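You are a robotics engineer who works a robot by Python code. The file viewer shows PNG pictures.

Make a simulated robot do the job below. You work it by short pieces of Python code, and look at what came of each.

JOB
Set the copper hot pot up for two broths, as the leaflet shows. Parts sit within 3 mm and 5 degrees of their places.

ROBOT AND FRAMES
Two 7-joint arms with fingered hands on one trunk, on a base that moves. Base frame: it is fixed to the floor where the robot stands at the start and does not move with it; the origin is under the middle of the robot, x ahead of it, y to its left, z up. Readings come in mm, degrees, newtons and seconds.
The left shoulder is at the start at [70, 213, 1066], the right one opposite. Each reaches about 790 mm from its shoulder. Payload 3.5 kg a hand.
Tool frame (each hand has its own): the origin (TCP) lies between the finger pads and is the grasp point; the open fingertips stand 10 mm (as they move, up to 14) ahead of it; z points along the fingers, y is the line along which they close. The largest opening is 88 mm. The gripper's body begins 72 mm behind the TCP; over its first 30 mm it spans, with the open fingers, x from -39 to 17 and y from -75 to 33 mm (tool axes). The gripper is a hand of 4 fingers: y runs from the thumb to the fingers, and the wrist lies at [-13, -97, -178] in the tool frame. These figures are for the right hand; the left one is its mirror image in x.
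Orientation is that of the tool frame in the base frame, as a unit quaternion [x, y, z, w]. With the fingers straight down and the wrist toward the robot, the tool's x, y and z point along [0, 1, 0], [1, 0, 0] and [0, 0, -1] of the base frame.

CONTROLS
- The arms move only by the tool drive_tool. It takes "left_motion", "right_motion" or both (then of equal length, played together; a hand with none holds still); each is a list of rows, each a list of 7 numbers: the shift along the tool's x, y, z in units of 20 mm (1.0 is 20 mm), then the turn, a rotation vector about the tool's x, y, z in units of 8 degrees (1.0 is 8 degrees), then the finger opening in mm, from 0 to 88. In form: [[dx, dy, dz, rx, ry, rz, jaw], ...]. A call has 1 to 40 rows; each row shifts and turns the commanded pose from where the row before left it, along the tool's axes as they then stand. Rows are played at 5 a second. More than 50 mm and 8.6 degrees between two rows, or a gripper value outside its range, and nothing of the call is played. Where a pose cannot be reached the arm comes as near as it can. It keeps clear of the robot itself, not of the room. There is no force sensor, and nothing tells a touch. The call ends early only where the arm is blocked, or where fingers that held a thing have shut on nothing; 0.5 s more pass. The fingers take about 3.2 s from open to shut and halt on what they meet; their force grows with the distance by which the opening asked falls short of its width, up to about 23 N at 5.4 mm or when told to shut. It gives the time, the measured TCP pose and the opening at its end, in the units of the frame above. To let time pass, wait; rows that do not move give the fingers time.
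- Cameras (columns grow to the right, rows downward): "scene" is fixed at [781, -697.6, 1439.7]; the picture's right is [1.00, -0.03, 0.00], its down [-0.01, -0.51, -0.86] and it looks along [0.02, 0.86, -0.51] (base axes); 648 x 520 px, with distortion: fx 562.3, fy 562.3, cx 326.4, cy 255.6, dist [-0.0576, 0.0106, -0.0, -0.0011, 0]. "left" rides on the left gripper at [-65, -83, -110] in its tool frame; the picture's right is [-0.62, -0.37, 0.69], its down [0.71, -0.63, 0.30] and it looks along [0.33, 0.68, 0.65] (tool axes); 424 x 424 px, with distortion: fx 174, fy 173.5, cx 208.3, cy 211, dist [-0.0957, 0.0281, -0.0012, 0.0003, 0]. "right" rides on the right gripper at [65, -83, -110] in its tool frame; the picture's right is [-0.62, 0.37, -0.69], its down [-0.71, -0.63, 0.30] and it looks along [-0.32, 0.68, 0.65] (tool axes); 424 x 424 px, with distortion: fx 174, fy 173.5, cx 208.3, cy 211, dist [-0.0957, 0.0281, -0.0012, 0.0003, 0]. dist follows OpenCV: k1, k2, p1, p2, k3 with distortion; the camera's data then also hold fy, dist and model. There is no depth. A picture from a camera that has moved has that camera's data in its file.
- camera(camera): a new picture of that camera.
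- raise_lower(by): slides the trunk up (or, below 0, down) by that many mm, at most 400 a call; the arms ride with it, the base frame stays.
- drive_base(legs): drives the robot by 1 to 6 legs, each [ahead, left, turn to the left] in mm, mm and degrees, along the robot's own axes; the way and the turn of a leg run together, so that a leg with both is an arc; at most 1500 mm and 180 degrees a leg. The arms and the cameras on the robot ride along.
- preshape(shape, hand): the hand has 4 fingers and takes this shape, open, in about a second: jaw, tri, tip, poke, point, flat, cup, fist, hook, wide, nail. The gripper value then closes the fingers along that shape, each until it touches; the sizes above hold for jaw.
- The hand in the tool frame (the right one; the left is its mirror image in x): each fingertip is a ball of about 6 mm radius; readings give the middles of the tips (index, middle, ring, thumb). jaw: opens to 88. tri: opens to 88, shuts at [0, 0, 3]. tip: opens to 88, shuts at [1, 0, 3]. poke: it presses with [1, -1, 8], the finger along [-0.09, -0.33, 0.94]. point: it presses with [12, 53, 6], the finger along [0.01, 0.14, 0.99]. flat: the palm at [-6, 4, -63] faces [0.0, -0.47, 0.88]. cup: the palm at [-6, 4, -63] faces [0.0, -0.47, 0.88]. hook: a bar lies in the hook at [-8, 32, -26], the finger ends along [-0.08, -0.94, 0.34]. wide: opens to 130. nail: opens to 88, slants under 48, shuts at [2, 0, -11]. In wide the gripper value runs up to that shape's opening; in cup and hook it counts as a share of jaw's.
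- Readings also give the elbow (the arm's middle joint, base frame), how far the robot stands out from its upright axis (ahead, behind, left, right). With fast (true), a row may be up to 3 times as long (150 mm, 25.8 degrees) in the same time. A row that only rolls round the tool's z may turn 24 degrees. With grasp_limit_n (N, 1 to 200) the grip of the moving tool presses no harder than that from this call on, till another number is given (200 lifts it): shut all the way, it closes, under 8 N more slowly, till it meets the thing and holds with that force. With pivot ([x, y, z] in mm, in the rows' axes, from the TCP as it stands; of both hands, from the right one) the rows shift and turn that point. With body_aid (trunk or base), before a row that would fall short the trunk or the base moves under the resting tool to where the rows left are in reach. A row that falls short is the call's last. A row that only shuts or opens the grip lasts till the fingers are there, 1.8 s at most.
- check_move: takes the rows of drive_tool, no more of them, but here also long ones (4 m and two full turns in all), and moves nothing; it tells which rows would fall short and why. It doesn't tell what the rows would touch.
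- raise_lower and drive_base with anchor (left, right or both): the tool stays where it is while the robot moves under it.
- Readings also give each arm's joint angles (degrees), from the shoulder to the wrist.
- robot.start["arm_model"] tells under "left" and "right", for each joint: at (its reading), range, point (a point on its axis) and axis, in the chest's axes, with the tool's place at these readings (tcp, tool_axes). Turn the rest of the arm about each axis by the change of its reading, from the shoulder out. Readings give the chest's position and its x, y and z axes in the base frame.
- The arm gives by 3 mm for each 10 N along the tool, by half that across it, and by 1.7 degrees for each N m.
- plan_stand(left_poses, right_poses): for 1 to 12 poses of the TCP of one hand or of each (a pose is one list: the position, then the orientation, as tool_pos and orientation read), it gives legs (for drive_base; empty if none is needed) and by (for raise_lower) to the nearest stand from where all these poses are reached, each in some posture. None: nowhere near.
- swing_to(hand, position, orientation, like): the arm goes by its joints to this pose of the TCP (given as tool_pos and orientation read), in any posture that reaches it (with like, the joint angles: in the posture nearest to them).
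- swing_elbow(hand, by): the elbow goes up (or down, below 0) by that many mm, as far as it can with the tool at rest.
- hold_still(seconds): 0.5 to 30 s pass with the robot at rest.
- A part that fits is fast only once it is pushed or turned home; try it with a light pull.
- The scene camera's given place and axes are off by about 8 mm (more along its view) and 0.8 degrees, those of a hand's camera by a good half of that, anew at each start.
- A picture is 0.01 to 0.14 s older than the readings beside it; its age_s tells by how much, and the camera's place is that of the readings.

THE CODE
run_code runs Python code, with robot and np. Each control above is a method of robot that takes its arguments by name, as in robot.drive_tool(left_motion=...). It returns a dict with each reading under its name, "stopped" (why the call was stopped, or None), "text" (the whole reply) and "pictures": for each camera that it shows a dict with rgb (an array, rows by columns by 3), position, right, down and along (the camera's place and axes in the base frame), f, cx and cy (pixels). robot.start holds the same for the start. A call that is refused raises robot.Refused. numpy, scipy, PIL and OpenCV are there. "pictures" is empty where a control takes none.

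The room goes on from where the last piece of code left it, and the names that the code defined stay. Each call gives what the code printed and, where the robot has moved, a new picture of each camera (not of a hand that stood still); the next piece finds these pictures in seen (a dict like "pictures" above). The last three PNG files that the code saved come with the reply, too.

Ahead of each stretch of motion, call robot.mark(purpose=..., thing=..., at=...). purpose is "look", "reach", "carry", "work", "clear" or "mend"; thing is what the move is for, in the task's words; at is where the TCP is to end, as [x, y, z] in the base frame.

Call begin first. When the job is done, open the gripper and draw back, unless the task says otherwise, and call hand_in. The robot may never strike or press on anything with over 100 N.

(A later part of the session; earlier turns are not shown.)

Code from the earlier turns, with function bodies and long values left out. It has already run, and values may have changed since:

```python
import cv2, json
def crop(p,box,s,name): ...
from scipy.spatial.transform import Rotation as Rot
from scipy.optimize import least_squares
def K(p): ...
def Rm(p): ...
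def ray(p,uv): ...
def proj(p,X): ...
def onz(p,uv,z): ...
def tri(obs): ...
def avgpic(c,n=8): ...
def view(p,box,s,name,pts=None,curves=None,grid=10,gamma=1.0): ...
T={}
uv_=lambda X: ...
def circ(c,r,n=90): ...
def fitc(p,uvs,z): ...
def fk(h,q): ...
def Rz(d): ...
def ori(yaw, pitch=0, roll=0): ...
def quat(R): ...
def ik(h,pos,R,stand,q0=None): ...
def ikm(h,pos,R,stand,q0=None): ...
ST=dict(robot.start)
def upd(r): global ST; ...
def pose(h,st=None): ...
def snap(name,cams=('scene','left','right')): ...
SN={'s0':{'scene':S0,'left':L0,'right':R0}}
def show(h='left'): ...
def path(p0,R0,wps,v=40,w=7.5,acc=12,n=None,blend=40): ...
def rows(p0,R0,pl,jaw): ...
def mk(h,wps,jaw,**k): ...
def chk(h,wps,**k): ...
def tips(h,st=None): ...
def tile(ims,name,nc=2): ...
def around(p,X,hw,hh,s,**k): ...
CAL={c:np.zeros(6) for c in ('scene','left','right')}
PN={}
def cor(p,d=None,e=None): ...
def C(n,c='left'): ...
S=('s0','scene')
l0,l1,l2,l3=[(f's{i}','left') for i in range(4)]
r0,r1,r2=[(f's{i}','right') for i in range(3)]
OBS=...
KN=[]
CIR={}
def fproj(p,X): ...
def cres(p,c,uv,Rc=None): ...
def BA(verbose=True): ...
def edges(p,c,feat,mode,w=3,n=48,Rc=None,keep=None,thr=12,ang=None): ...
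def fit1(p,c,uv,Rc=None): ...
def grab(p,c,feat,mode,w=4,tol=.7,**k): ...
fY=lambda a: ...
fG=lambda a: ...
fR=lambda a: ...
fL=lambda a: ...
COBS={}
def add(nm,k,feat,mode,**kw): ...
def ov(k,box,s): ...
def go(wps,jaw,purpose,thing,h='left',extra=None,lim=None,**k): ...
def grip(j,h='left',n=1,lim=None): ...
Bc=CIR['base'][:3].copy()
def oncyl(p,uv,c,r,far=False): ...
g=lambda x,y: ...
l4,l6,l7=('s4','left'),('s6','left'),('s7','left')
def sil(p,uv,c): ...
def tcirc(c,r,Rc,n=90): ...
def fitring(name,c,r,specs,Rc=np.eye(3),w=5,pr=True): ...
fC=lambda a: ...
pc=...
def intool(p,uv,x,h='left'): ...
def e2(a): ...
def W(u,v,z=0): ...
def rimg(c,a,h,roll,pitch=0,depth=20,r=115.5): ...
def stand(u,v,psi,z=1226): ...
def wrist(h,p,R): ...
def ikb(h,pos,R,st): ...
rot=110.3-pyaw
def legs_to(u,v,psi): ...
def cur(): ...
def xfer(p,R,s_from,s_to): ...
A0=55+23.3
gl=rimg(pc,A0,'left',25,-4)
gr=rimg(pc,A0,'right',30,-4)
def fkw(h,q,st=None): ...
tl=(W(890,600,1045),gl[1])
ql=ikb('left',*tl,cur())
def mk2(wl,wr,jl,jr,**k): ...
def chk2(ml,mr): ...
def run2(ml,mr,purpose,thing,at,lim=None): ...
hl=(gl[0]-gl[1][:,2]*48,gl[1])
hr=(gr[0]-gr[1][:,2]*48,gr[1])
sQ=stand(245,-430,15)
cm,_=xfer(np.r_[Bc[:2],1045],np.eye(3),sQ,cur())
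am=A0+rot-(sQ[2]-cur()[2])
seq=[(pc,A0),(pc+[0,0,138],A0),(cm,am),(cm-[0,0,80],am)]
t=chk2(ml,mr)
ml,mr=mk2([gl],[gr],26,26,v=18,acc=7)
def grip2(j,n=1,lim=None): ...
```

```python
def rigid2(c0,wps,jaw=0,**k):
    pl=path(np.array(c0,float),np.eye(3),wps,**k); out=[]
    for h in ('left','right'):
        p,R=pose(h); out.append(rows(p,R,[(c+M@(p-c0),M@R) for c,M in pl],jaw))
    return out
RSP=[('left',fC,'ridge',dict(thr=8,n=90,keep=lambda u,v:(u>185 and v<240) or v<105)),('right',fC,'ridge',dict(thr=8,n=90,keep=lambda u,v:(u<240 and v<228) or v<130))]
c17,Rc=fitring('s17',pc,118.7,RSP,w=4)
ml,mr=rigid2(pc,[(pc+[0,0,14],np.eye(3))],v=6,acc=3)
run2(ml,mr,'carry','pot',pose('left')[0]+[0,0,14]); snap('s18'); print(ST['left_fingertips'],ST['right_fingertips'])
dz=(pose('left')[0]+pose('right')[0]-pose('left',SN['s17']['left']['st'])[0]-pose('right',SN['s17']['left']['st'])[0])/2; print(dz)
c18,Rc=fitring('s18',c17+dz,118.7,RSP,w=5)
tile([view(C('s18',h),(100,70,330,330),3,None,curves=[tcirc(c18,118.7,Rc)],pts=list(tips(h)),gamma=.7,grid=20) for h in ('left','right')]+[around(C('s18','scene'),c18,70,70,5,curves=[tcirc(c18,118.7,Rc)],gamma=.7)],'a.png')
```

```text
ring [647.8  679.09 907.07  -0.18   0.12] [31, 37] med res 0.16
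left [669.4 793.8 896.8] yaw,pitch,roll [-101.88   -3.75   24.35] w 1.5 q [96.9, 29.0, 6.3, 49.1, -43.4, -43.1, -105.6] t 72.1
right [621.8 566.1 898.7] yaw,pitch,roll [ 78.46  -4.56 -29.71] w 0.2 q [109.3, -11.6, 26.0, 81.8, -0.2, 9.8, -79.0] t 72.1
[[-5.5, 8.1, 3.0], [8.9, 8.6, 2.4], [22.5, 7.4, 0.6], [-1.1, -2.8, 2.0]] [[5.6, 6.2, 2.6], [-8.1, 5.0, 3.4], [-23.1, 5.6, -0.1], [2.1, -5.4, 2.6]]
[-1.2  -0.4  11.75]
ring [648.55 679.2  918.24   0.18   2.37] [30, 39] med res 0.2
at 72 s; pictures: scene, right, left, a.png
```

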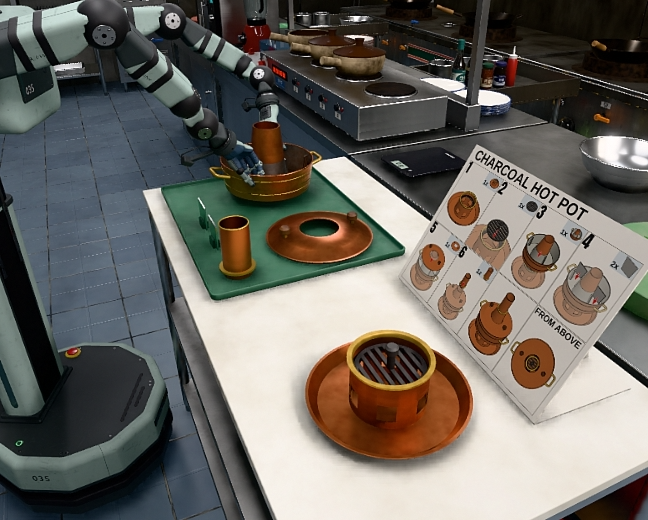

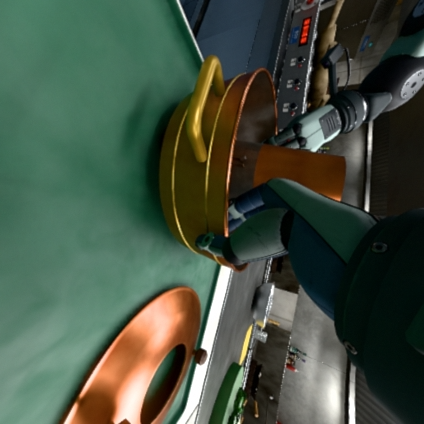

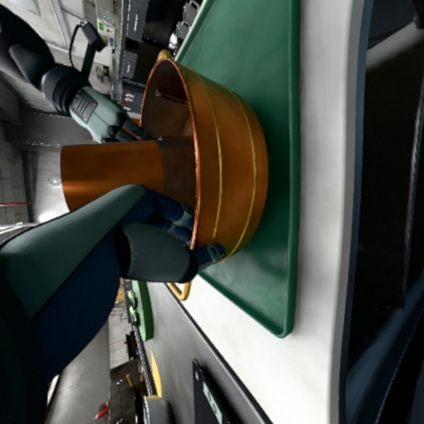

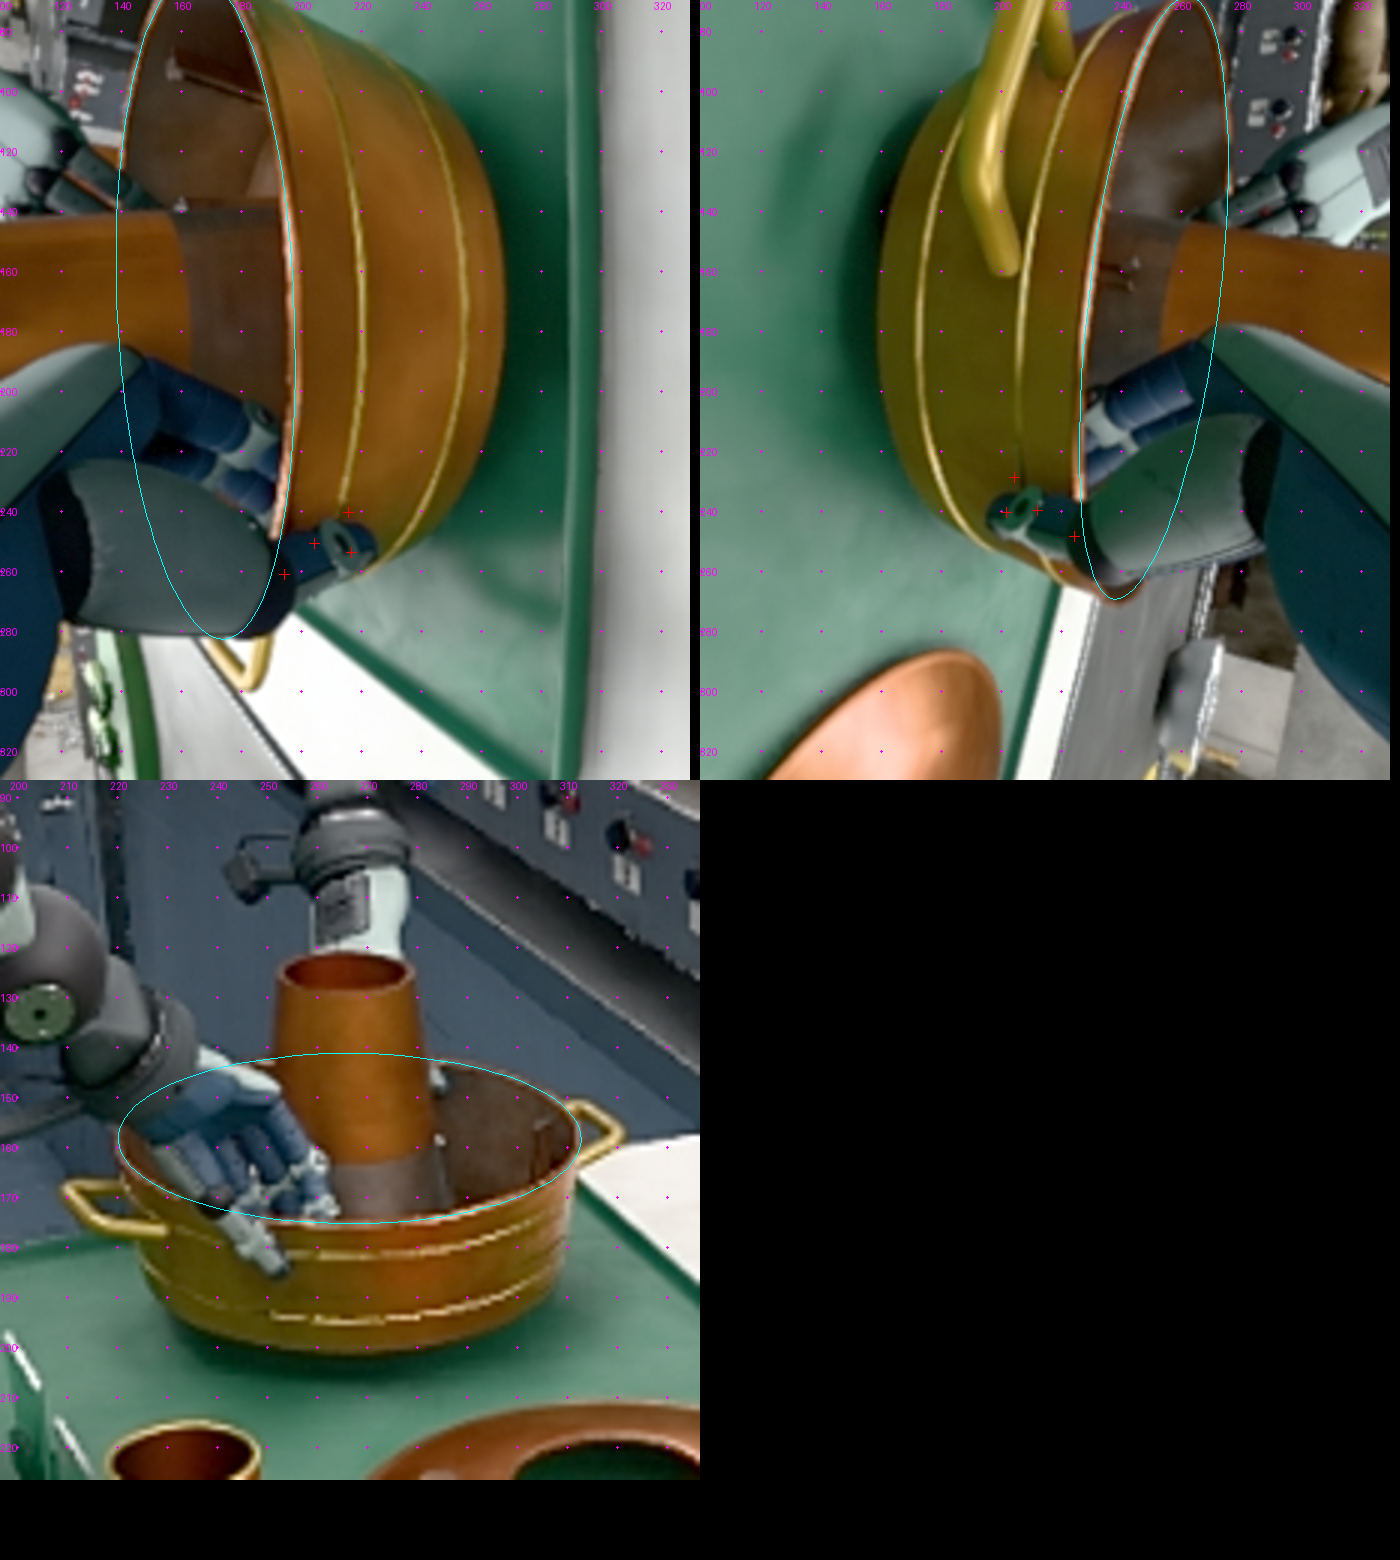

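```python
def mid(st=None): return (pose('left',st)[0]+pose('right',st)[0])/2
def track(name,prev,c,Rc,specs,r=118.7,w=5):
    s0=SN[prev]['left']['st']; s1=SN[name]['left']['st']; cs=[];Ms=[]
    for h in ('left','right'):
        p0,R0_=pose(h,s0);p1,R1=pose(h,s1); M=R1@R0_.T; cs.append(p1+M@(c-p0)); Ms.append(M)
    M=Rot.from_matrix(Ms).mean().as_matrix(); cp=np.mean(cs,0); print('pred',cp.round(2),Rot.align_vectors([M@Rc[:,2]],[[0,0,1]])[0].as_rotvec(degrees=True)[:2].round(2))
    return fitring(name,cp,r,specs,Rc=M@Rc,w=w)
ml,mr=rigid2(c18,[(c18+[0,0,40],np.eye(3))],v=14,acc=5)
run2(ml,mr,'carry','pot',pose('left')[0]+[0,0,40]); snap('s19'); print(ST['left_fingertips'],ST['right_fingertips'])
c19,R19=track('s19','s18',c18,Rc,RSP)
```

```text
left [667.9 792.4 940.2] yaw,pitch,roll [-102.01   -3.71   24.83] w 1.4 q [105.4, 28.7, 2.0, 55.7, -44.3, -42.9, -104.2] t 74.3
right [620.5 565.9 940.9] yaw,pitch,roll [ 78.5   -4.3  -30.04] w 0.2 q [116.2, -10.4, 27.7, 86.3, 0.8, 7.9, -77.0] t 74.3
[[-5.5, 8.1, 3.0], [8.0, 6.8, 3.2], [23.6, 7.2, 0.6], [-1.1, -2.8, 2.0]] [[5.6, 6.2, 2.6], [-8.1, 5.0, 3.4], [-22.9, 4.1, -1.2], [0.9, -5.1, 1.7]]
pred [646.78 678.43 961.36] [0.2  1.95]
ring [647.15 680.7  960.17   0.61   1.7 ] [34, 36] med res 0.29
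at 74 s; pictures: scene, right, left
```

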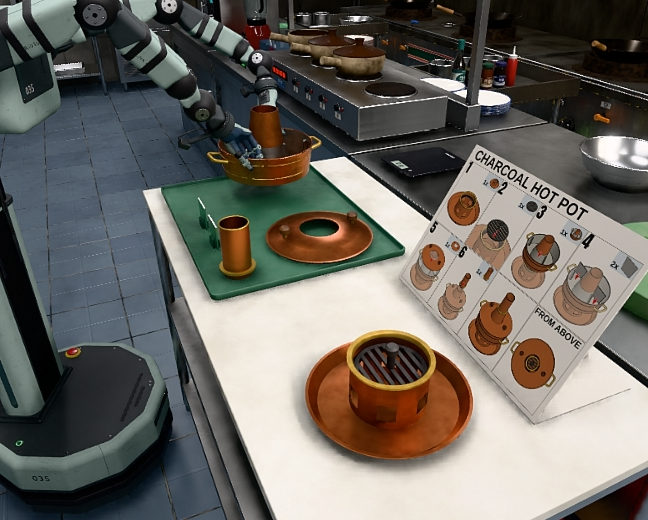

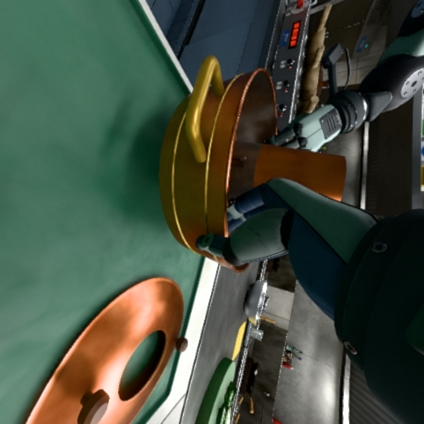

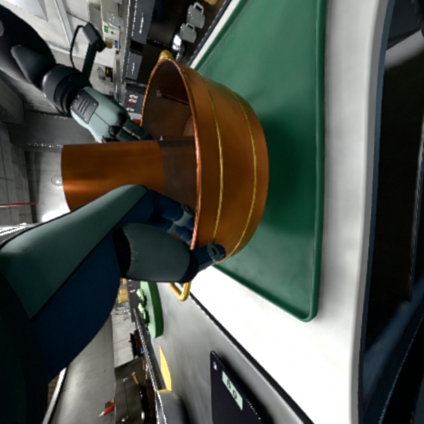

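```python
Mt=Rz(am-A0)@Rot.from_rotvec(e2(A0)*-2.0,degrees=True).as_matrix()
ml,mr=rigid2(c19,[(np.r_[c19[:2],1040],np.eye(3)),(cm,Mt)],v=22,w=4,acc=5,blend=50); print(len(ml))
run2(ml,mr,'carry','pot',cm+Mt@(pose('left')[0]-c19)); snap('s20'); print(ST['left_fingertips'],ST['right_fingertips'])
c20,R20=track('s20','s19',c19,R19,RSP)
```

```text
23
left [ 501.   460.6 1022.6] yaw,pitch,roll [-57.81  -3.81  27.09] w 0.3 q [140.6, -11.6, 45.4, 117.3, 29.4, 16.4, -33.4] t 80.2
right [ 621.3  263.5 1023.8] yaw,pitch,roll [122.19  -4.2  -32.19] w 0.0 q [120.1, 30.0, 7.7, 70.7, -37.5, -54.9, -126.5] t 80.2
[[-7.3, 7.3, 2.8], [8.0, 6.8, 3.2], [22.8, 5.7, -1.0], [-1.9, -3.6, 1.8]] [[5.1, 5.1, 2.6], [-9.6, 4.2, 3.5], [-22.0, 4.8, -0.6], [0.1, -6.3, 1.8]]
pred [ 561.76  364.89 1042.92] [ 0.52 -0.16]
ring [ 562.66  366.03 1042.83   -1.06    1.46] [31, 32] med res 0.09
at 80 s; pictures: scene, right, left
```

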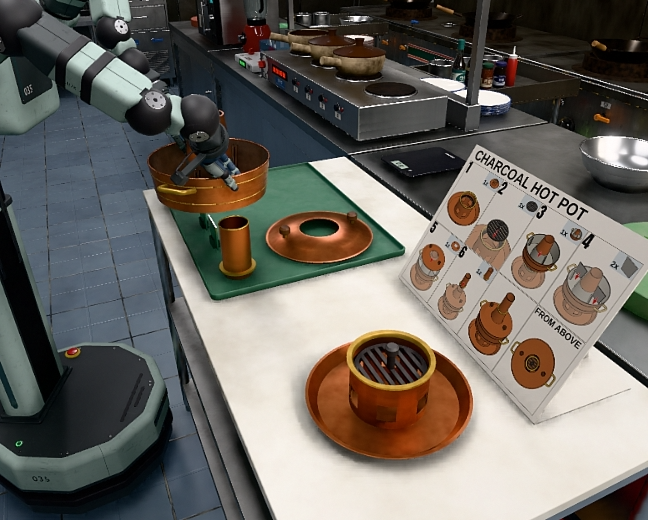

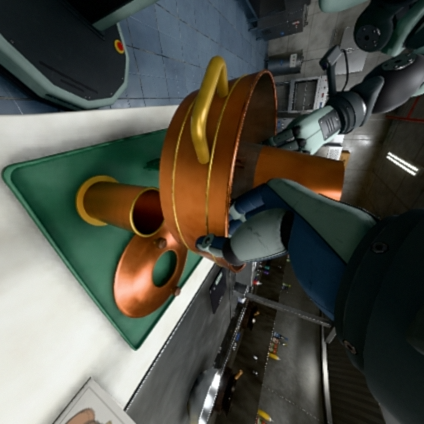

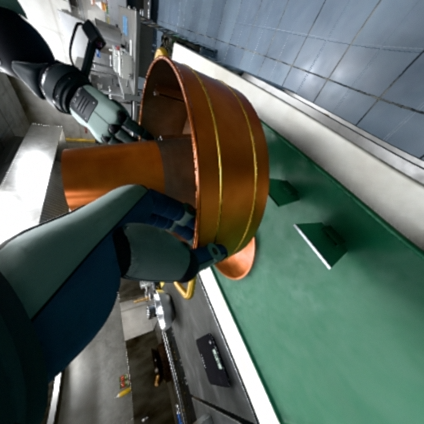

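```python
def arc_to(u,v,psi):
    x,y,hd=ST['robot x, y, heading']; t=psi+23.3-hd; d=Rz(-hd-t/2)@(W(u,v)-[x,y,0])/np.sinc(t/360); return [[float(d[0]),float(d[1]),float(t)]]
lg=arc_to(245,-430,15); print(lg)
robot.mark(purpose='carry',thing='pot',at=xfer(*pose('left'),cur(),sQ)[0].round().tolist())
r=upd(robot.drive_base(legs=lg)); print(r['text']); snap('s21');
print(uv_(np.r_[ST['robot x, y, heading'][:2],0]))
c21,R21=track('s21','s20',c20,R20,RSP)
```

```text
[[76.74343808846031, -897.0101812504984, 39.9]]
time_s: 85.9
left_tool_pos: [776.4, -25.4, 1024.1]
left_orientation: [0.786, 0.571, 0.169, -0.165]
left_gripper_width: 0.9
left_shape: jaw
left_fingertips: [[-5.7, 6.9, 2.8], [10.3, 7.3, 3.1], [22.8, 5.7, -1.0], [-1.2, -4.1, 2.4]]
left_joint angles: [140.7, -11.6, 45.5, 117.4, 29.5, 16.4, -33.4]
left_elbow: [516.2, -7.4, 1432.2]
right_tool_pos: [993.8, -96.1, 1023.1]
right_orientation: [-0.578, 0.767, 0.136, 0.243]
right_gripper_width: 0.0
right_shape: jaw
right_fingertips: [[5.1, 5.1, 2.6], [-9.9, 5.3, 2.6], [-23.1, 4.4, 0.2], [0.1, -6.3, 1.8]]
right_joint angles: [120.1, 30.0, 7.7, 70.7, -37.6, -54.9, -126.5]
right_elbow: [857.5, -362.8, 1333.0]
trunk travel left (down, up): [-791.0, 49.0]
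robot x, y, heading: [396.2, -281.3, 38.9]
stands out: [606.0, 265.0, 273.0, 448.0]
chest position: [402.3, -277.0, 1226.8]
chest axes: [[0.7776, 0.6287, -0.0054], [-0.6287, 0.7777, 0.0025], [0.0058, 0.0015, 1.0]]
[ 252.6 -415.1    0. ]
pred [ 883.69  -56.64 1043.28] [-1.79  0.45]
ring [ 881.73  -54.71 1043.32   -2.99    1.29] [27, 37] med res 0.27
at 86 s; pictures: scene, right, left
```

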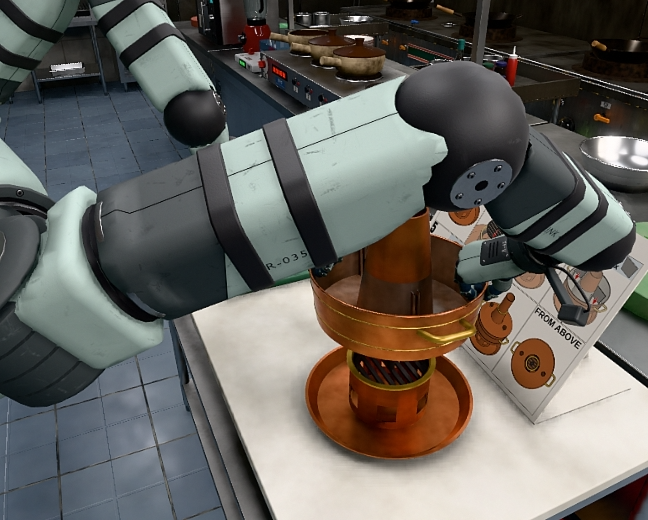

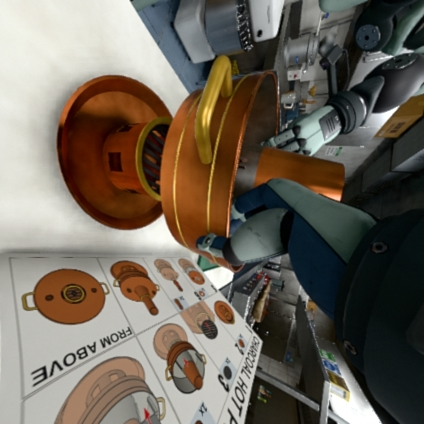

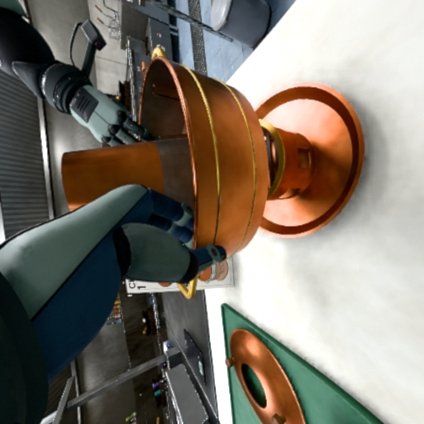

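```python
import inspect
sc=C('s0','scene')
for z in (835,840,845): print(z,fitc(sc,[g(90,450),g(1100,530),g(620,868),g(250,740),g(1000,740),g(200,255),g(1000,300)],z)[:2])
CIR['dish']=np.array([*Bc[:2],841,127.])
notring=lambda k:(lambda u,v,q=proj(C(*k),circ(Bc,70)).astype(np.float32):cv2.pointPolygonTest(q,(float(u),float(v)),False)<0)
for k in (S,l0,l1,r1,r2,l6,l7):
    f_=notring(k); add('dish',k,fR,'down',w=6,keep=lambda u,v:f_(u,v) and not(k in(l6,l7) and u<215))
add('dish',r0,fR,'down',w=4,keep=lambda u,v:u<195)
CIR['pot2']=np.r_[pc,118.7]
add('pot2',('s11','left'),fC,'ridge',thr=8,n=72,keep=lambda u,v:u>222 or v>330); add('pot2',('s11','scene'),fL,'ridge',w=2,keep=lambda u,v:not(248<u<284 and v<160) and u<310)
add('pot2',('s15','left'),fC,'ridge',thr=8,n=90,keep=lambda u,v:(u>215 and v<262) or v<135); add('pot2',('s15','right'),fC,'ridge',thr=8,n=90,keep=lambda u,v:(u<215 and v<248) or v<145)
add('pot2',('s16','left'),fC,'ridge',thr=8,n=90,keep=RSP[0][3]['keep']); add('pot2',('s16','right'),fC,'ridge',thr=8,n=90,keep=RSP[1][3]['keep'])
add('lid',('s15','right'),fG,'up',keep=lambda u,v:u<183 or v<335)
add('dish',('s21','left'),fR,'down',w=5,keep=lambda u,v:u>272); add('dish',('s21','right'),fR,'down',w=5,keep=lambda u,v:u<150 and not(u>130 and v<100))
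PS=np.array([1,1,1,.13,.13,.13])
def BA(verbose=False):
    pk=sorted({k for o in list(OBS.values())+list(COBS.values()) for k,_ in o}|{k for k,_,_ in KN}); hk=[k for k in pk if k[1]!='scene']
    names=list(OBS); cn=[n for n in COBS if len(COBS[n])>1]
    x0=np.r_[np.concatenate([CAL[c] for c in CAL]),np.concatenate([PN.get(k,np.zeros(6)) for k in hk]),np.concatenate([tri([(C(*k),uv) for k,uv in OBS[n]])[0] for n in names]),np.concatenate([CIR[n] for n in cn]+[[]])]
    def un(x):
        cal=dict(zip(CAL,x[:18].reshape(3,6))); i=18+6*len(hk); pn=dict(zip(hk,x[18:i].reshape(-1,6))); j=i+3*len(names)
        return cal,pn,dict(zip(names,x[i:j].reshape(-1,3))),dict(zip(cn,x[j:].reshape(-1,4)))
    memo={}
    def f(x):
        cal,pn,X,cc=un(x); ps={k:cor(SN[k[0]][k[1]],cal[k[1]],pn.get(k,np.zeros(6))) for k in pk}
        r=[cal['scene']/[8,8,12,.8,.8,.8],cal['left']/[5,5,8,.5,.5,.5],cal['right']/[5,5,8,.5,.5,.5]]+[pn[k]/PS for k in hk]
        for n in names:
            for k,uv in OBS[n]: r.append((fproj(ps[k],X[n])[0]-uv)/0.4)
        for k,Xk,uv in KN: r.append((fproj(ps[k] if k[1]=='scene' else cor(SN[k[0]][k[1]],cal[k[1]],np.zeros(6)),Xk)[0]-uv)/1.5)
        for n in cn:
            for k,uv in COBS[n]:
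                key=(n,k,cc[n].tobytes(),ps[k]['position'].tobytes(),Rm(ps[k]).tobytes())
                if key not in memo: memo[key]=cres(ps[k],cc[n],uv)/((0.6 if n in('dish','lid','grate','lidhole') else 0.3)*np.sqrt(max(1,len(uv)/8)))
                r.append(memo[key])
        return np.concatenate(r)
    s=least_squares(f,x0,loss='soft_l1',max_nfev=15); cal,pn,X,cc=un(s.x)
    CAL.update(cal);PN.update(pn);T.update(X);CIR.update(cc)
    for i,c in enumerate(CAL): print(c,CAL[c].round(2))
    if verbose:
        for k in hk: print(k,PN[k].round(2))
    for n in cn: print(n,CIR[n].round(1),[(k[0]+k[1][0],round(float(np.sqrt(np.mean(cres(C(*k),CIR[n],uv)**2))),2)) for k,uv in COBS[n]])
print(); BA(True)
Bc=CIR['base'][:3].copy()
c21,R21=fitring('s21',c21,118.7,RSP,Rc=R21)
tile([view(C('s21','scene'),(290,190,500,470),4,None,curves=[tcirc(c21,118.7,R21),circ(Bc,59.6),circ(CIR['dish'][:3],CIR['dish'][3])],gamma=.7,grid=20)],'a.png',1)
```

```text
835 (array([884.6, -76. ]), np.float64(126.3))
840 (array([883.8, -81. ]), np.float64(125.3))
845 (array([882.9, -86.1]), np.float64(124.2))
dish ('s0', 'scene') 38; dish ('s0', 'left') 24; dish ('s1', 'left') 48; dish ('s1', 'right') 21; dish ('s2', 'right') 35; dish ('s6', 'left') 33; dish ('s7', 'left') 27; dish ('s0', 'right') 19; pot2 ('s11', 'left') 42; pot2 ('s11', 'scene') 28; pot2 ('s15', 'left') 33; pot2 ('s15', 'right') 40; pot2 ('s16', 'left') 29; pot2 ('s16', 'right') 39; lid ('s15', 'right') 27; dish ('s21', 'left') 22; dish ('s21', 'right') 21; 
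scene [ 1.81 -7.54 -0.97  0.14  0.71  0.21]
left [ 0.71 -3.72  9.37  0.07 -0.46 -0.09]
right [-5.06  4.61 -8.34 -0.2  -0.12  0.12]
('s0', 'left') [-0.1  -0.01  0.56 -0.02  0.03 -0.  ]
('s0', 'right') [ 0.03  0.77  0.28 -0.07 -0.01  0.  ]
('s1', 'left') [ 0.2   0.   -0.66  0.07  0.   -0.03]
('s1', 'right') [-0.18  0.29 -0.06  0.05  0.05  0.01]
('s11', 'left') [-0.2   0.04  0.63  0.01  0.01 -0.01]
('s15', 'left') [-0.16  0.31  0.71 -0.02  0.06  0.04]
('s15', 'right') [ 0.58  0.15 -0.67 -0.02 -0.   -0.01]
('s16', 'left') [ 0.84 -0.05  0.02  0.04  0.03  0.02]
('s16', 'right') [-0.41 -0.01 -0.48 -0.01 -0.05 -0.01]
('s2', 'left') [-0.12  0.02  0.16 -0.04  0.01 -0.02]
('s2', 'right') [ 0.04 -0.02  0.19 -0.02  0.02 -0.01]
('s21', 'left') [ 0.34 -0.08  0.09 -0.01  0.02  0.  ]
('s21', 'right') [ 0.47 -0.07  1.12  0.02 -0.01  0.01]
('s3', 'left') [ 0.4  -0.64 -0.66  0.02 -0.07  0.04]
('s4', 'left') [-0.72  0.08  0.18  0.03 -0.01  0.  ]
('s6', 'left') [-0.16 -0.64 -0.06 -0.06  0.01 -0.01]
('s7', 'left') [ 0.01  0.1  -0.68  0.05 -0.09 -0.02]
('s9', 'left') [-0.12 -0.11  0.26  0.02 -0.01 -0.01]
base [883.2 -80.6 903.1  59.6] [('s0s', 0.27), ('s0l', 0.12), ('s1l', 0.18), ('s0r', 0.14), ('s1r', 0.19), ('s2r', 0.21), ('s7l', 0.25)]
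potrim [659.1 670.  906.7 118.7] [('s0s', 0.16), ('s2l', 0.25), ('s3l', 0.18), ('s4l', 0.15), ('s9l', 0.1)]
grate [459.  626.2 826.   54.2] [('s0s', 0.4), ('s2l', 0.24), ('s3l', 0.19), ('s0l', 0.25), ('s4l', 0.34)]
lidhole [780.3 421.2 849.4  43.9] [('s0s', 0.37), ('s0l', 0.75), ('s1l', 0.18), ('s2l', 0.35), ('s0r', 0.15)]
lid [780.9 421.9 829.9 121.5] [('s0s', 0.2), ('s0l', 0.19), ('s1l', 0.25), ('s2l', 0.21), ('s0r', 0.31), ('s15r', 0.26)]
pipetop [614.2 278.8 938.4  29.2] [('s0s', 0.12), ('s0l', 0.12)]
dish [882.9 -80.1 838.5 125.2] [('s0s', 0.25), ('s0l', 0.32), ('s1l', 0.26), ('s1r', 0.14), ('s2r', 0.34), ('s6l', 0.31), ('s7l', 0.27), ('s0r', 0.2), ('s21l', 0.22), ('s21r', 0.38)]
pot2 [648.6 678.9 907.  118.5] [('s11l', 0.13), ('s11s', 0.24), ('s15l', 0.27), ('s15r', 0.17), ('s16l', 0.26), ('s16r', 0.2)]
ring [ 881.17  -54.09 1043.48   -3.01    1.36] [26, 37] med res 0.26
at 86 s; pictures: a.png
```

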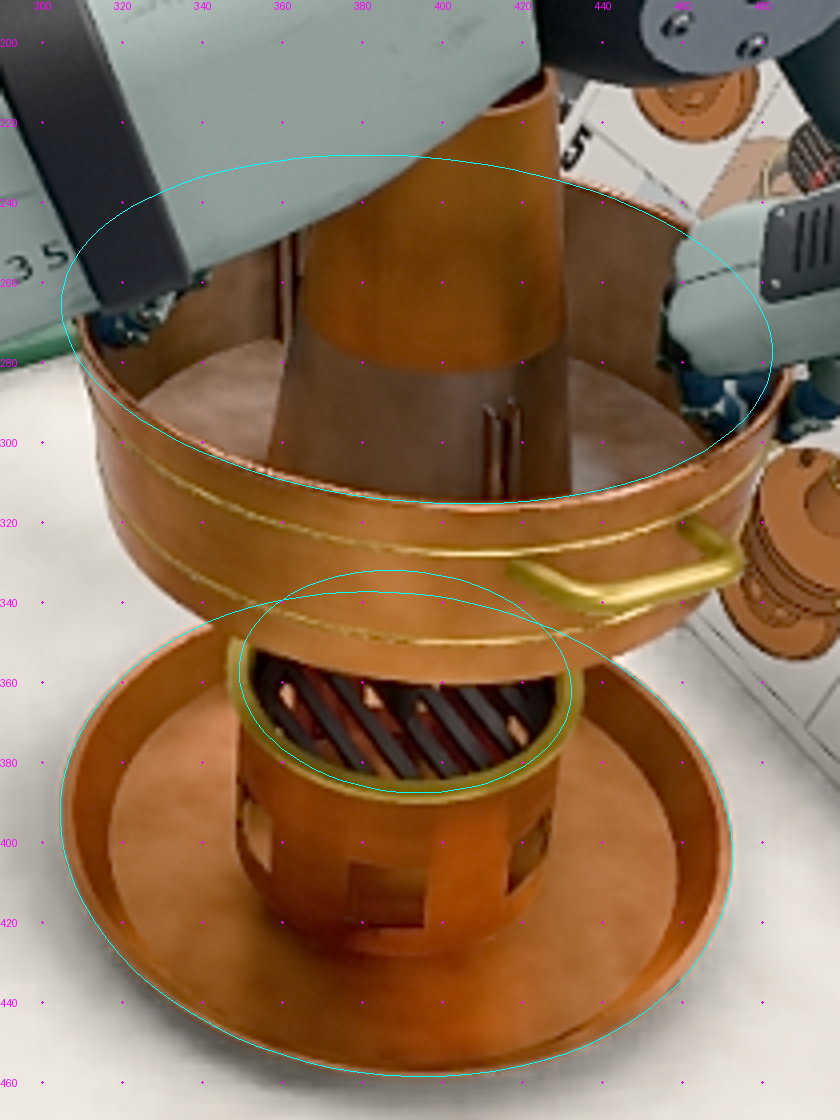

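```python
RS3=RSP+[('scene',fL,'ridge',dict(thr=8,n=120,ws=.8,keep=lambda u,v:(v>272 and u<400) or v>286 or (430<u<462 and v<250)))]
c21,R21=fitring('s21',c21+[3.5,-1,0],118.7,RS3,Rc=R21,w=4)
def ov3(n,c,Rc,name='a.png',r=118.7):
    cv=[tcirc(c,r,Rc),circ(Bc,59.6),circ(CIR['dish'][:3],CIR['dish'][3])]
    tile([view(C(n,'scene'),(290,200,510,440),3.2,None,curves=cv,gamma=.7,grid=20),view(C(n,'left'),(120,40,370,310),2.8,None,curves=cv,gamma=.7,grid=20),view(C(n,'right'),(45,40,295,310),2.8,None,curves=cv,gamma=.7,grid=20)],name,2)
ov3('s21',c21,R21)
for q in [(411.5,292),(417.5,290.5),(456,336.5)]:
    d=ray(sc,q); o=C('s21','scene')['position']; n_=R21[:,2]; X=o+d*((c21-n_*(11 if q[0]<430 else 14)-o)@n_)/(d@n_)-c21; print(np.degrees(np.arctan2(X[1],X[0]))+180,np.linalg.norm(X[:2]))
print(mid())
```

```text
ring [ 883.38  -55.48 1040.88   -4.23    2.03] [26, 30, 37] med res 0.34
111.23685478003426 47.903659253913524
122.4866938717928 48.07151645753628
111.60759699587074 149.29149259808324
[ 885.1   -60.75 1023.6 ]
at 86 s; pictures: a.png
```

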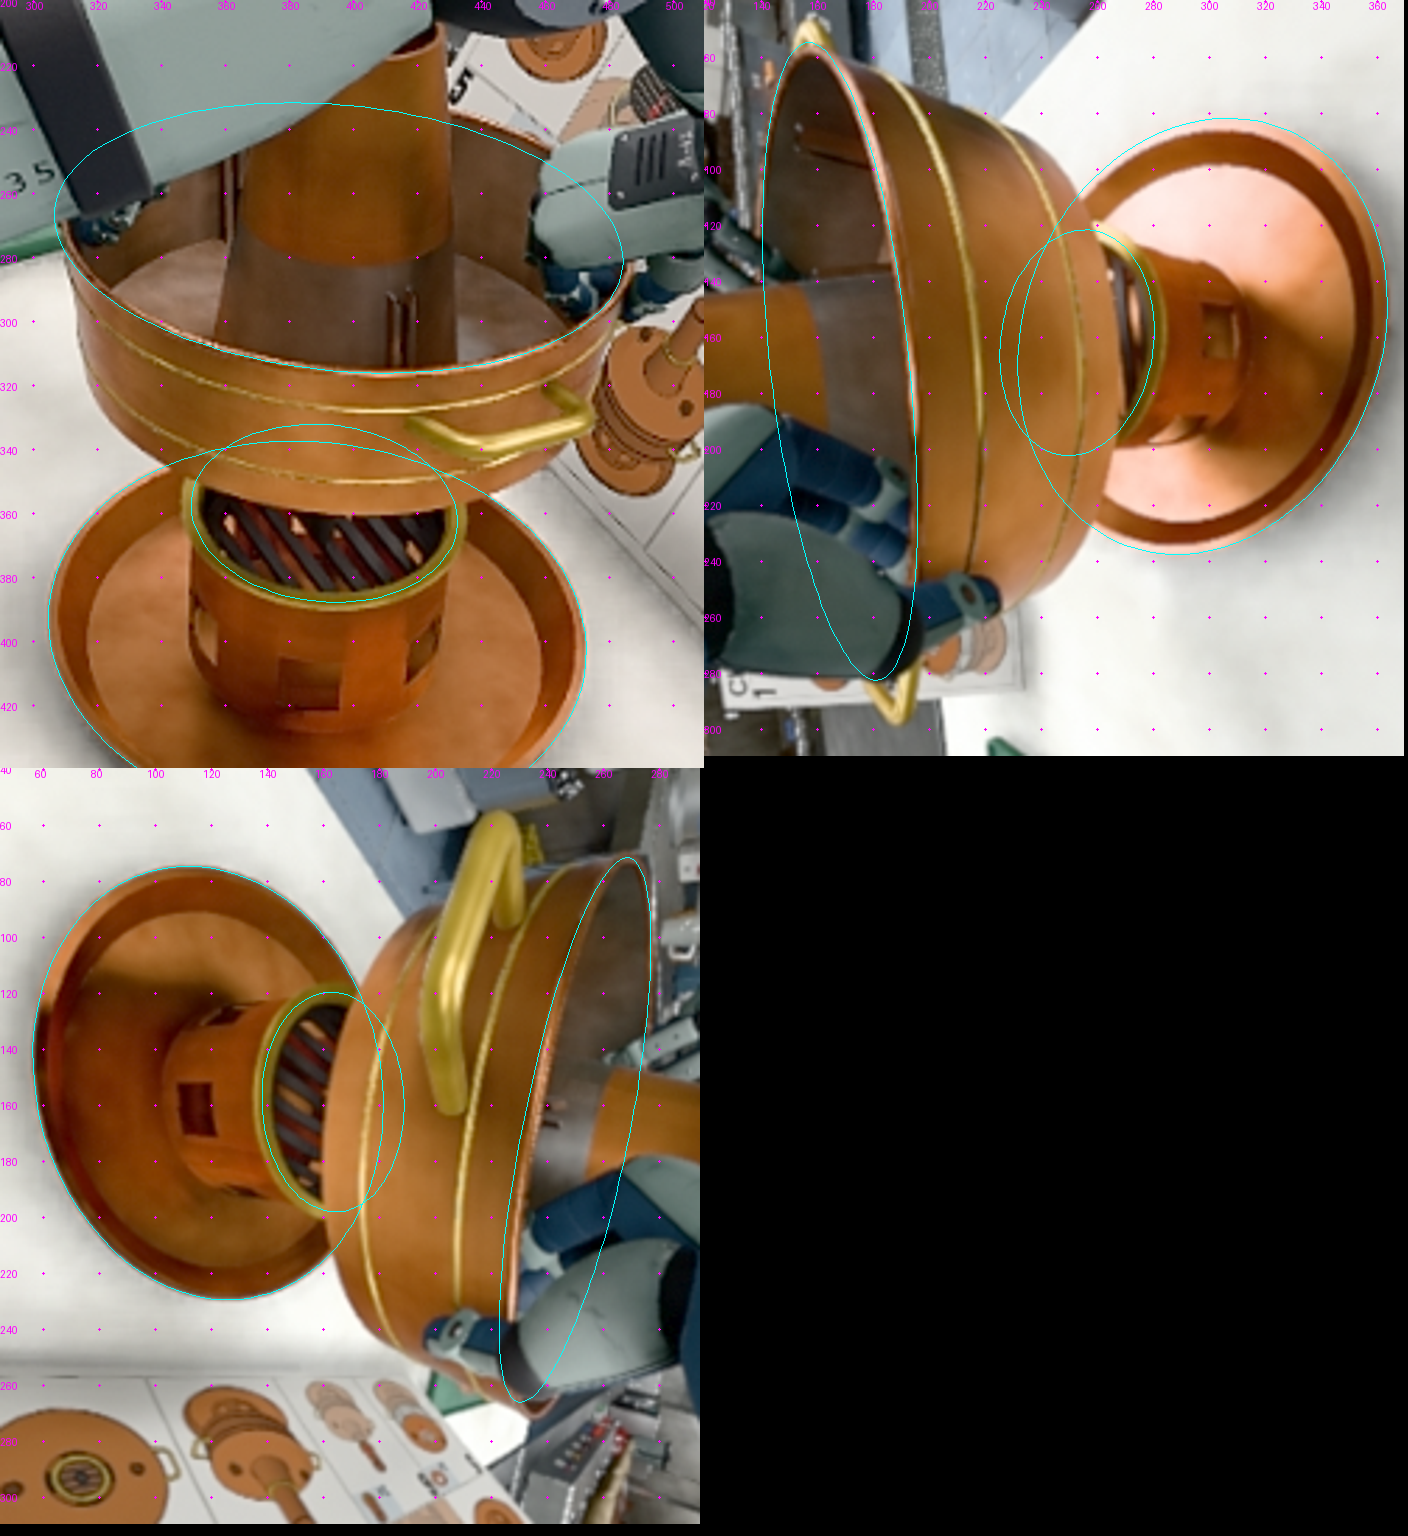

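```python
pc0=CIR['potrim'][:3]; pc2=CIR['pot2'][:3]
def zr(obs,x0):
    s=least_squares(lambda x:np.concatenate([cres(p,np.r_[c+[0,0,x[0]],x[1]],np.array(uv,float)) for p,c,uv in obs]),x0); print(s.x.round(2),s.fun.round(1)); return s.x
b1=zr([(sc,pc0,[(268,187),(300,182.3),(240,183.8)]),(C('s17'),c17,[(220.5,160),(218,220)]),(C('s17','right'),c17,[(205.5,180),(207,155)])],[-14,118])
b2=zr([(sc,pc0,[(268,200),(300,195.3),(240,195.7)]),(C('s17'),c17,[(254.3,170),(249,220)]),(C('s17','right'),c17,[(172.5,180),(177,220)])],[-48,114])
fB=lambda a:a[...,1]
for nm,b in (('b1',b1),('b2',b2)):
    ob=[]
    for k,c in ((l3,pc0),(l4,pc0),(('s15','left'),pc2),(('s15','right'),pc2),(('s16','left'),pc2),(('s16','right'),pc2),(S,pc0)):
        p=C(*k); a=np.degrees(np.arctan2(*(p['position']-c)[[1,0]])); ob.append((p,c,grab(p,np.r_[c+[0,0,b[0]],b[1]],fB,'ridge',w=3,ang=a+np.linspace(-42,42,15),thr=8)))
    s=least_squares(lambda x:np.concatenate([cres(p,np.r_[c+[0,0,x[0]],x[1]],uv) for p,c,uv in ob]),b,loss='cauchy',f_scale=.4); b[:]=s.x; print(nm,s.x,np.median(np.abs(s.fun)))
def fitpot(name,c,Rc,cams=('scene','left','right'),ws=(6,4,3),rim=RS3,man=None):
    x=np.r_[c,Rot.align_vectors([Rc[:,2]],[[0,0,1]])[0].as_rotvec(degrees=True)[:2],np.zeros(12)]
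    RR=lambda x:Rot.from_rotvec([x[3],x[4],0],degrees=True).as_matrix()
    PP=lambda x:{cm_:cor(SN[name][cm_],None,np.zeros(6) if cm_=='scene' else PN.get((name,cm_),0)+(x[5:11] if cm_=='left' else x[11:17])) for cm_ in cams}
    for w in ws:
        ob=list(man or []); ps=PP(x); R_=RR(x)
        for cam in cams:
            p=ps[cam]; d=p['position']-x[:3]; a=np.degrees(np.arctan2(d[1],d[0])); sp=np.degrees(np.arccos(min(1,118/np.linalg.norm(d[:2]))))-12
            if sp>10:
              for b in (b1,b2): ob.append((cam,b,edges(p,np.r_[x[:3]+R_[:,2]*b[0],b[1]],fB,'ridge',w,Rc=R_,ang=a+np.linspace(-sp,sp,25),thr=14)))
            for cm_,ft,mode,kw in rim:
                if cm_==cam: ob.append((cam,(0,118.6),edges(p,np.r_[x[:3],118.6],fL,'ridge',w*.8,Rc=R_,keep=kw.get('keep'),n=90,thr=14)))
        ob=[o for o in ob if len(o[2])]
        def f(x):
            ps=PP(x);R_=RR(x); return np.concatenate([cres(ps[cam],np.r_[x[:3]+R_[:,2]*b[0],b[1]],uv,R_) for cam,b,uv in ob]+[np.repeat(x[5:]/np.r_[PS,PS]*.2,16)])
        s=least_squares(f,x,loss='soft_l1' if w>3 else 'cauchy',f_scale=.4); x=s.x
    print('pot',x[:5].round(2),'pn',x[5:].round(1),[len(o[2]) for o in ob],np.median(np.abs(s.fun[:-192])).round(2)); return x[:3],RR(x)
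c21,R21=fitpot('s21',c21+[2,0,2],R21); ov3('s21',c21,R21)
```

```text
[-18.33 117.1 ] [ 0.7  0.3  0.3  0.8 -0.6 -0.1 -0.6]
[-52.76 114.22] [ 0.1 -0.4  0.1  0.8 -0.5  0.  -0.4]
b1 [-17.56518939 117.49583993] 0.11563479472498783
b2 [-53.55331579 112.90847419] 0.13613613519184342
pot [ 887.33  -56.09 1044.11   -2.99    0.83] pn [-0.1 -0.2  1.8 -0.   0.   0.  -0.2  0.7 -0.8  0.   0.   0. ] [19, 15, 27, 15, 11, 21, 19, 18, 20] 0.15
at 86 s; pictures: a.png
```

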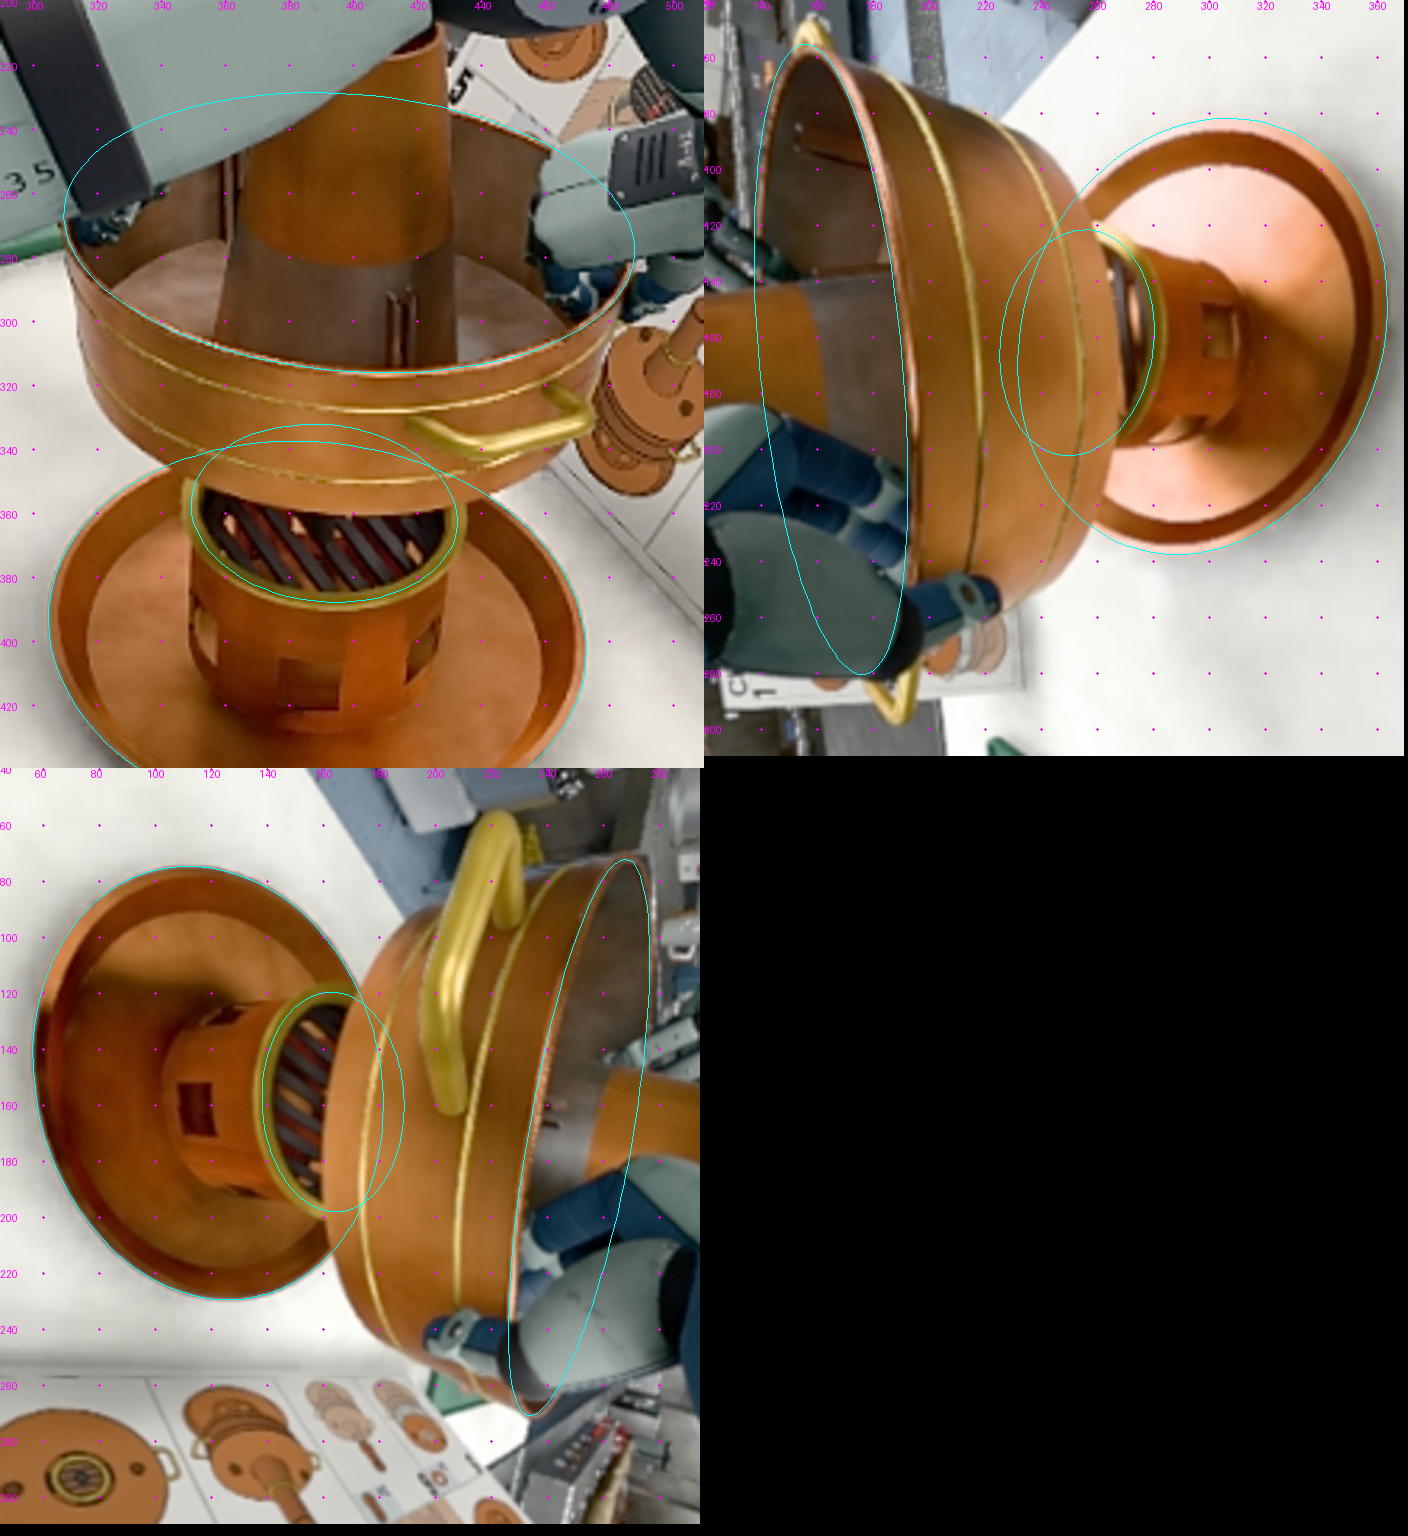

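```python
def potyaw(n,c,Rc,qs):
    p=C(n,'scene')
    for q,dz in qs:
        d=ray(p,q); o=p['position']; n_=Rc[:,2]; X=o+d*((c-n_*dz-o)@n_)/(d@n_)-(c-n_*dz); print(round(np.degrees(np.arctan2(X[1],X[0]))%180,1),round(np.linalg.norm(X[:2]),1))
potyaw('s21',c21,R21,[((414.5,291.2),11),((456,336.5),15)])
Mt=Rz(-0.0)@R21.T
ml,mr=rigid2(c21,[(np.r_[Bc[:2],1015],Mt),(np.r_[Bc[:2],996],Mt)],v=14,acc=5,blend=12)
run2(ml,mr,'carry','pot',np.r_[Bc[:2],996]+Mt@(pose('left')[0]-c21)); snap('s22')
RS3=RSP+[('scene',fL,'ridge',dict(keep=lambda u,v:(v>308 and u<400) or v>322 or (430<u<455 and v<285)))]
c22,R22=fitpot('s22',np.r_[Bc[:2],996],np.eye(3)); ov3('s22',c22,R22); print('foot',c22-R22[:,2]*80,Bc)
```

```text
109.8 49.0
110.2 147.3
left [770.6 -47.9 974.7] yaw,pitch,roll [-17.26  -4.16  30.07] w 0.8 q [126.1, -13.9, 52.8, 115.3, 46.3, 26.8, -31.6] t 87.9
right [ 992.  -118.7  975.9] yaw,pitch,roll [162.22  -3.87 -35.17] w 0.0 q [116.0, 32.4, 4.1, 74.1, -40.4, -48.0, -133.8] t 87.9
pot [882.5  -79.72 994.89  -0.05   0.05] pn [0.4 0.2 1.6 0.  0.  0.  0.1 1.7 0.1 0.1 0.  0. ] [12, 8, 24, 14, 8, 17, 18, 16, 24] 0.15
foot [882.43700532 -79.78739514 914.88508525] [883.15387227 -80.57795115 903.07496335]
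at 88 s; pictures: scene, right, left, a.png
```

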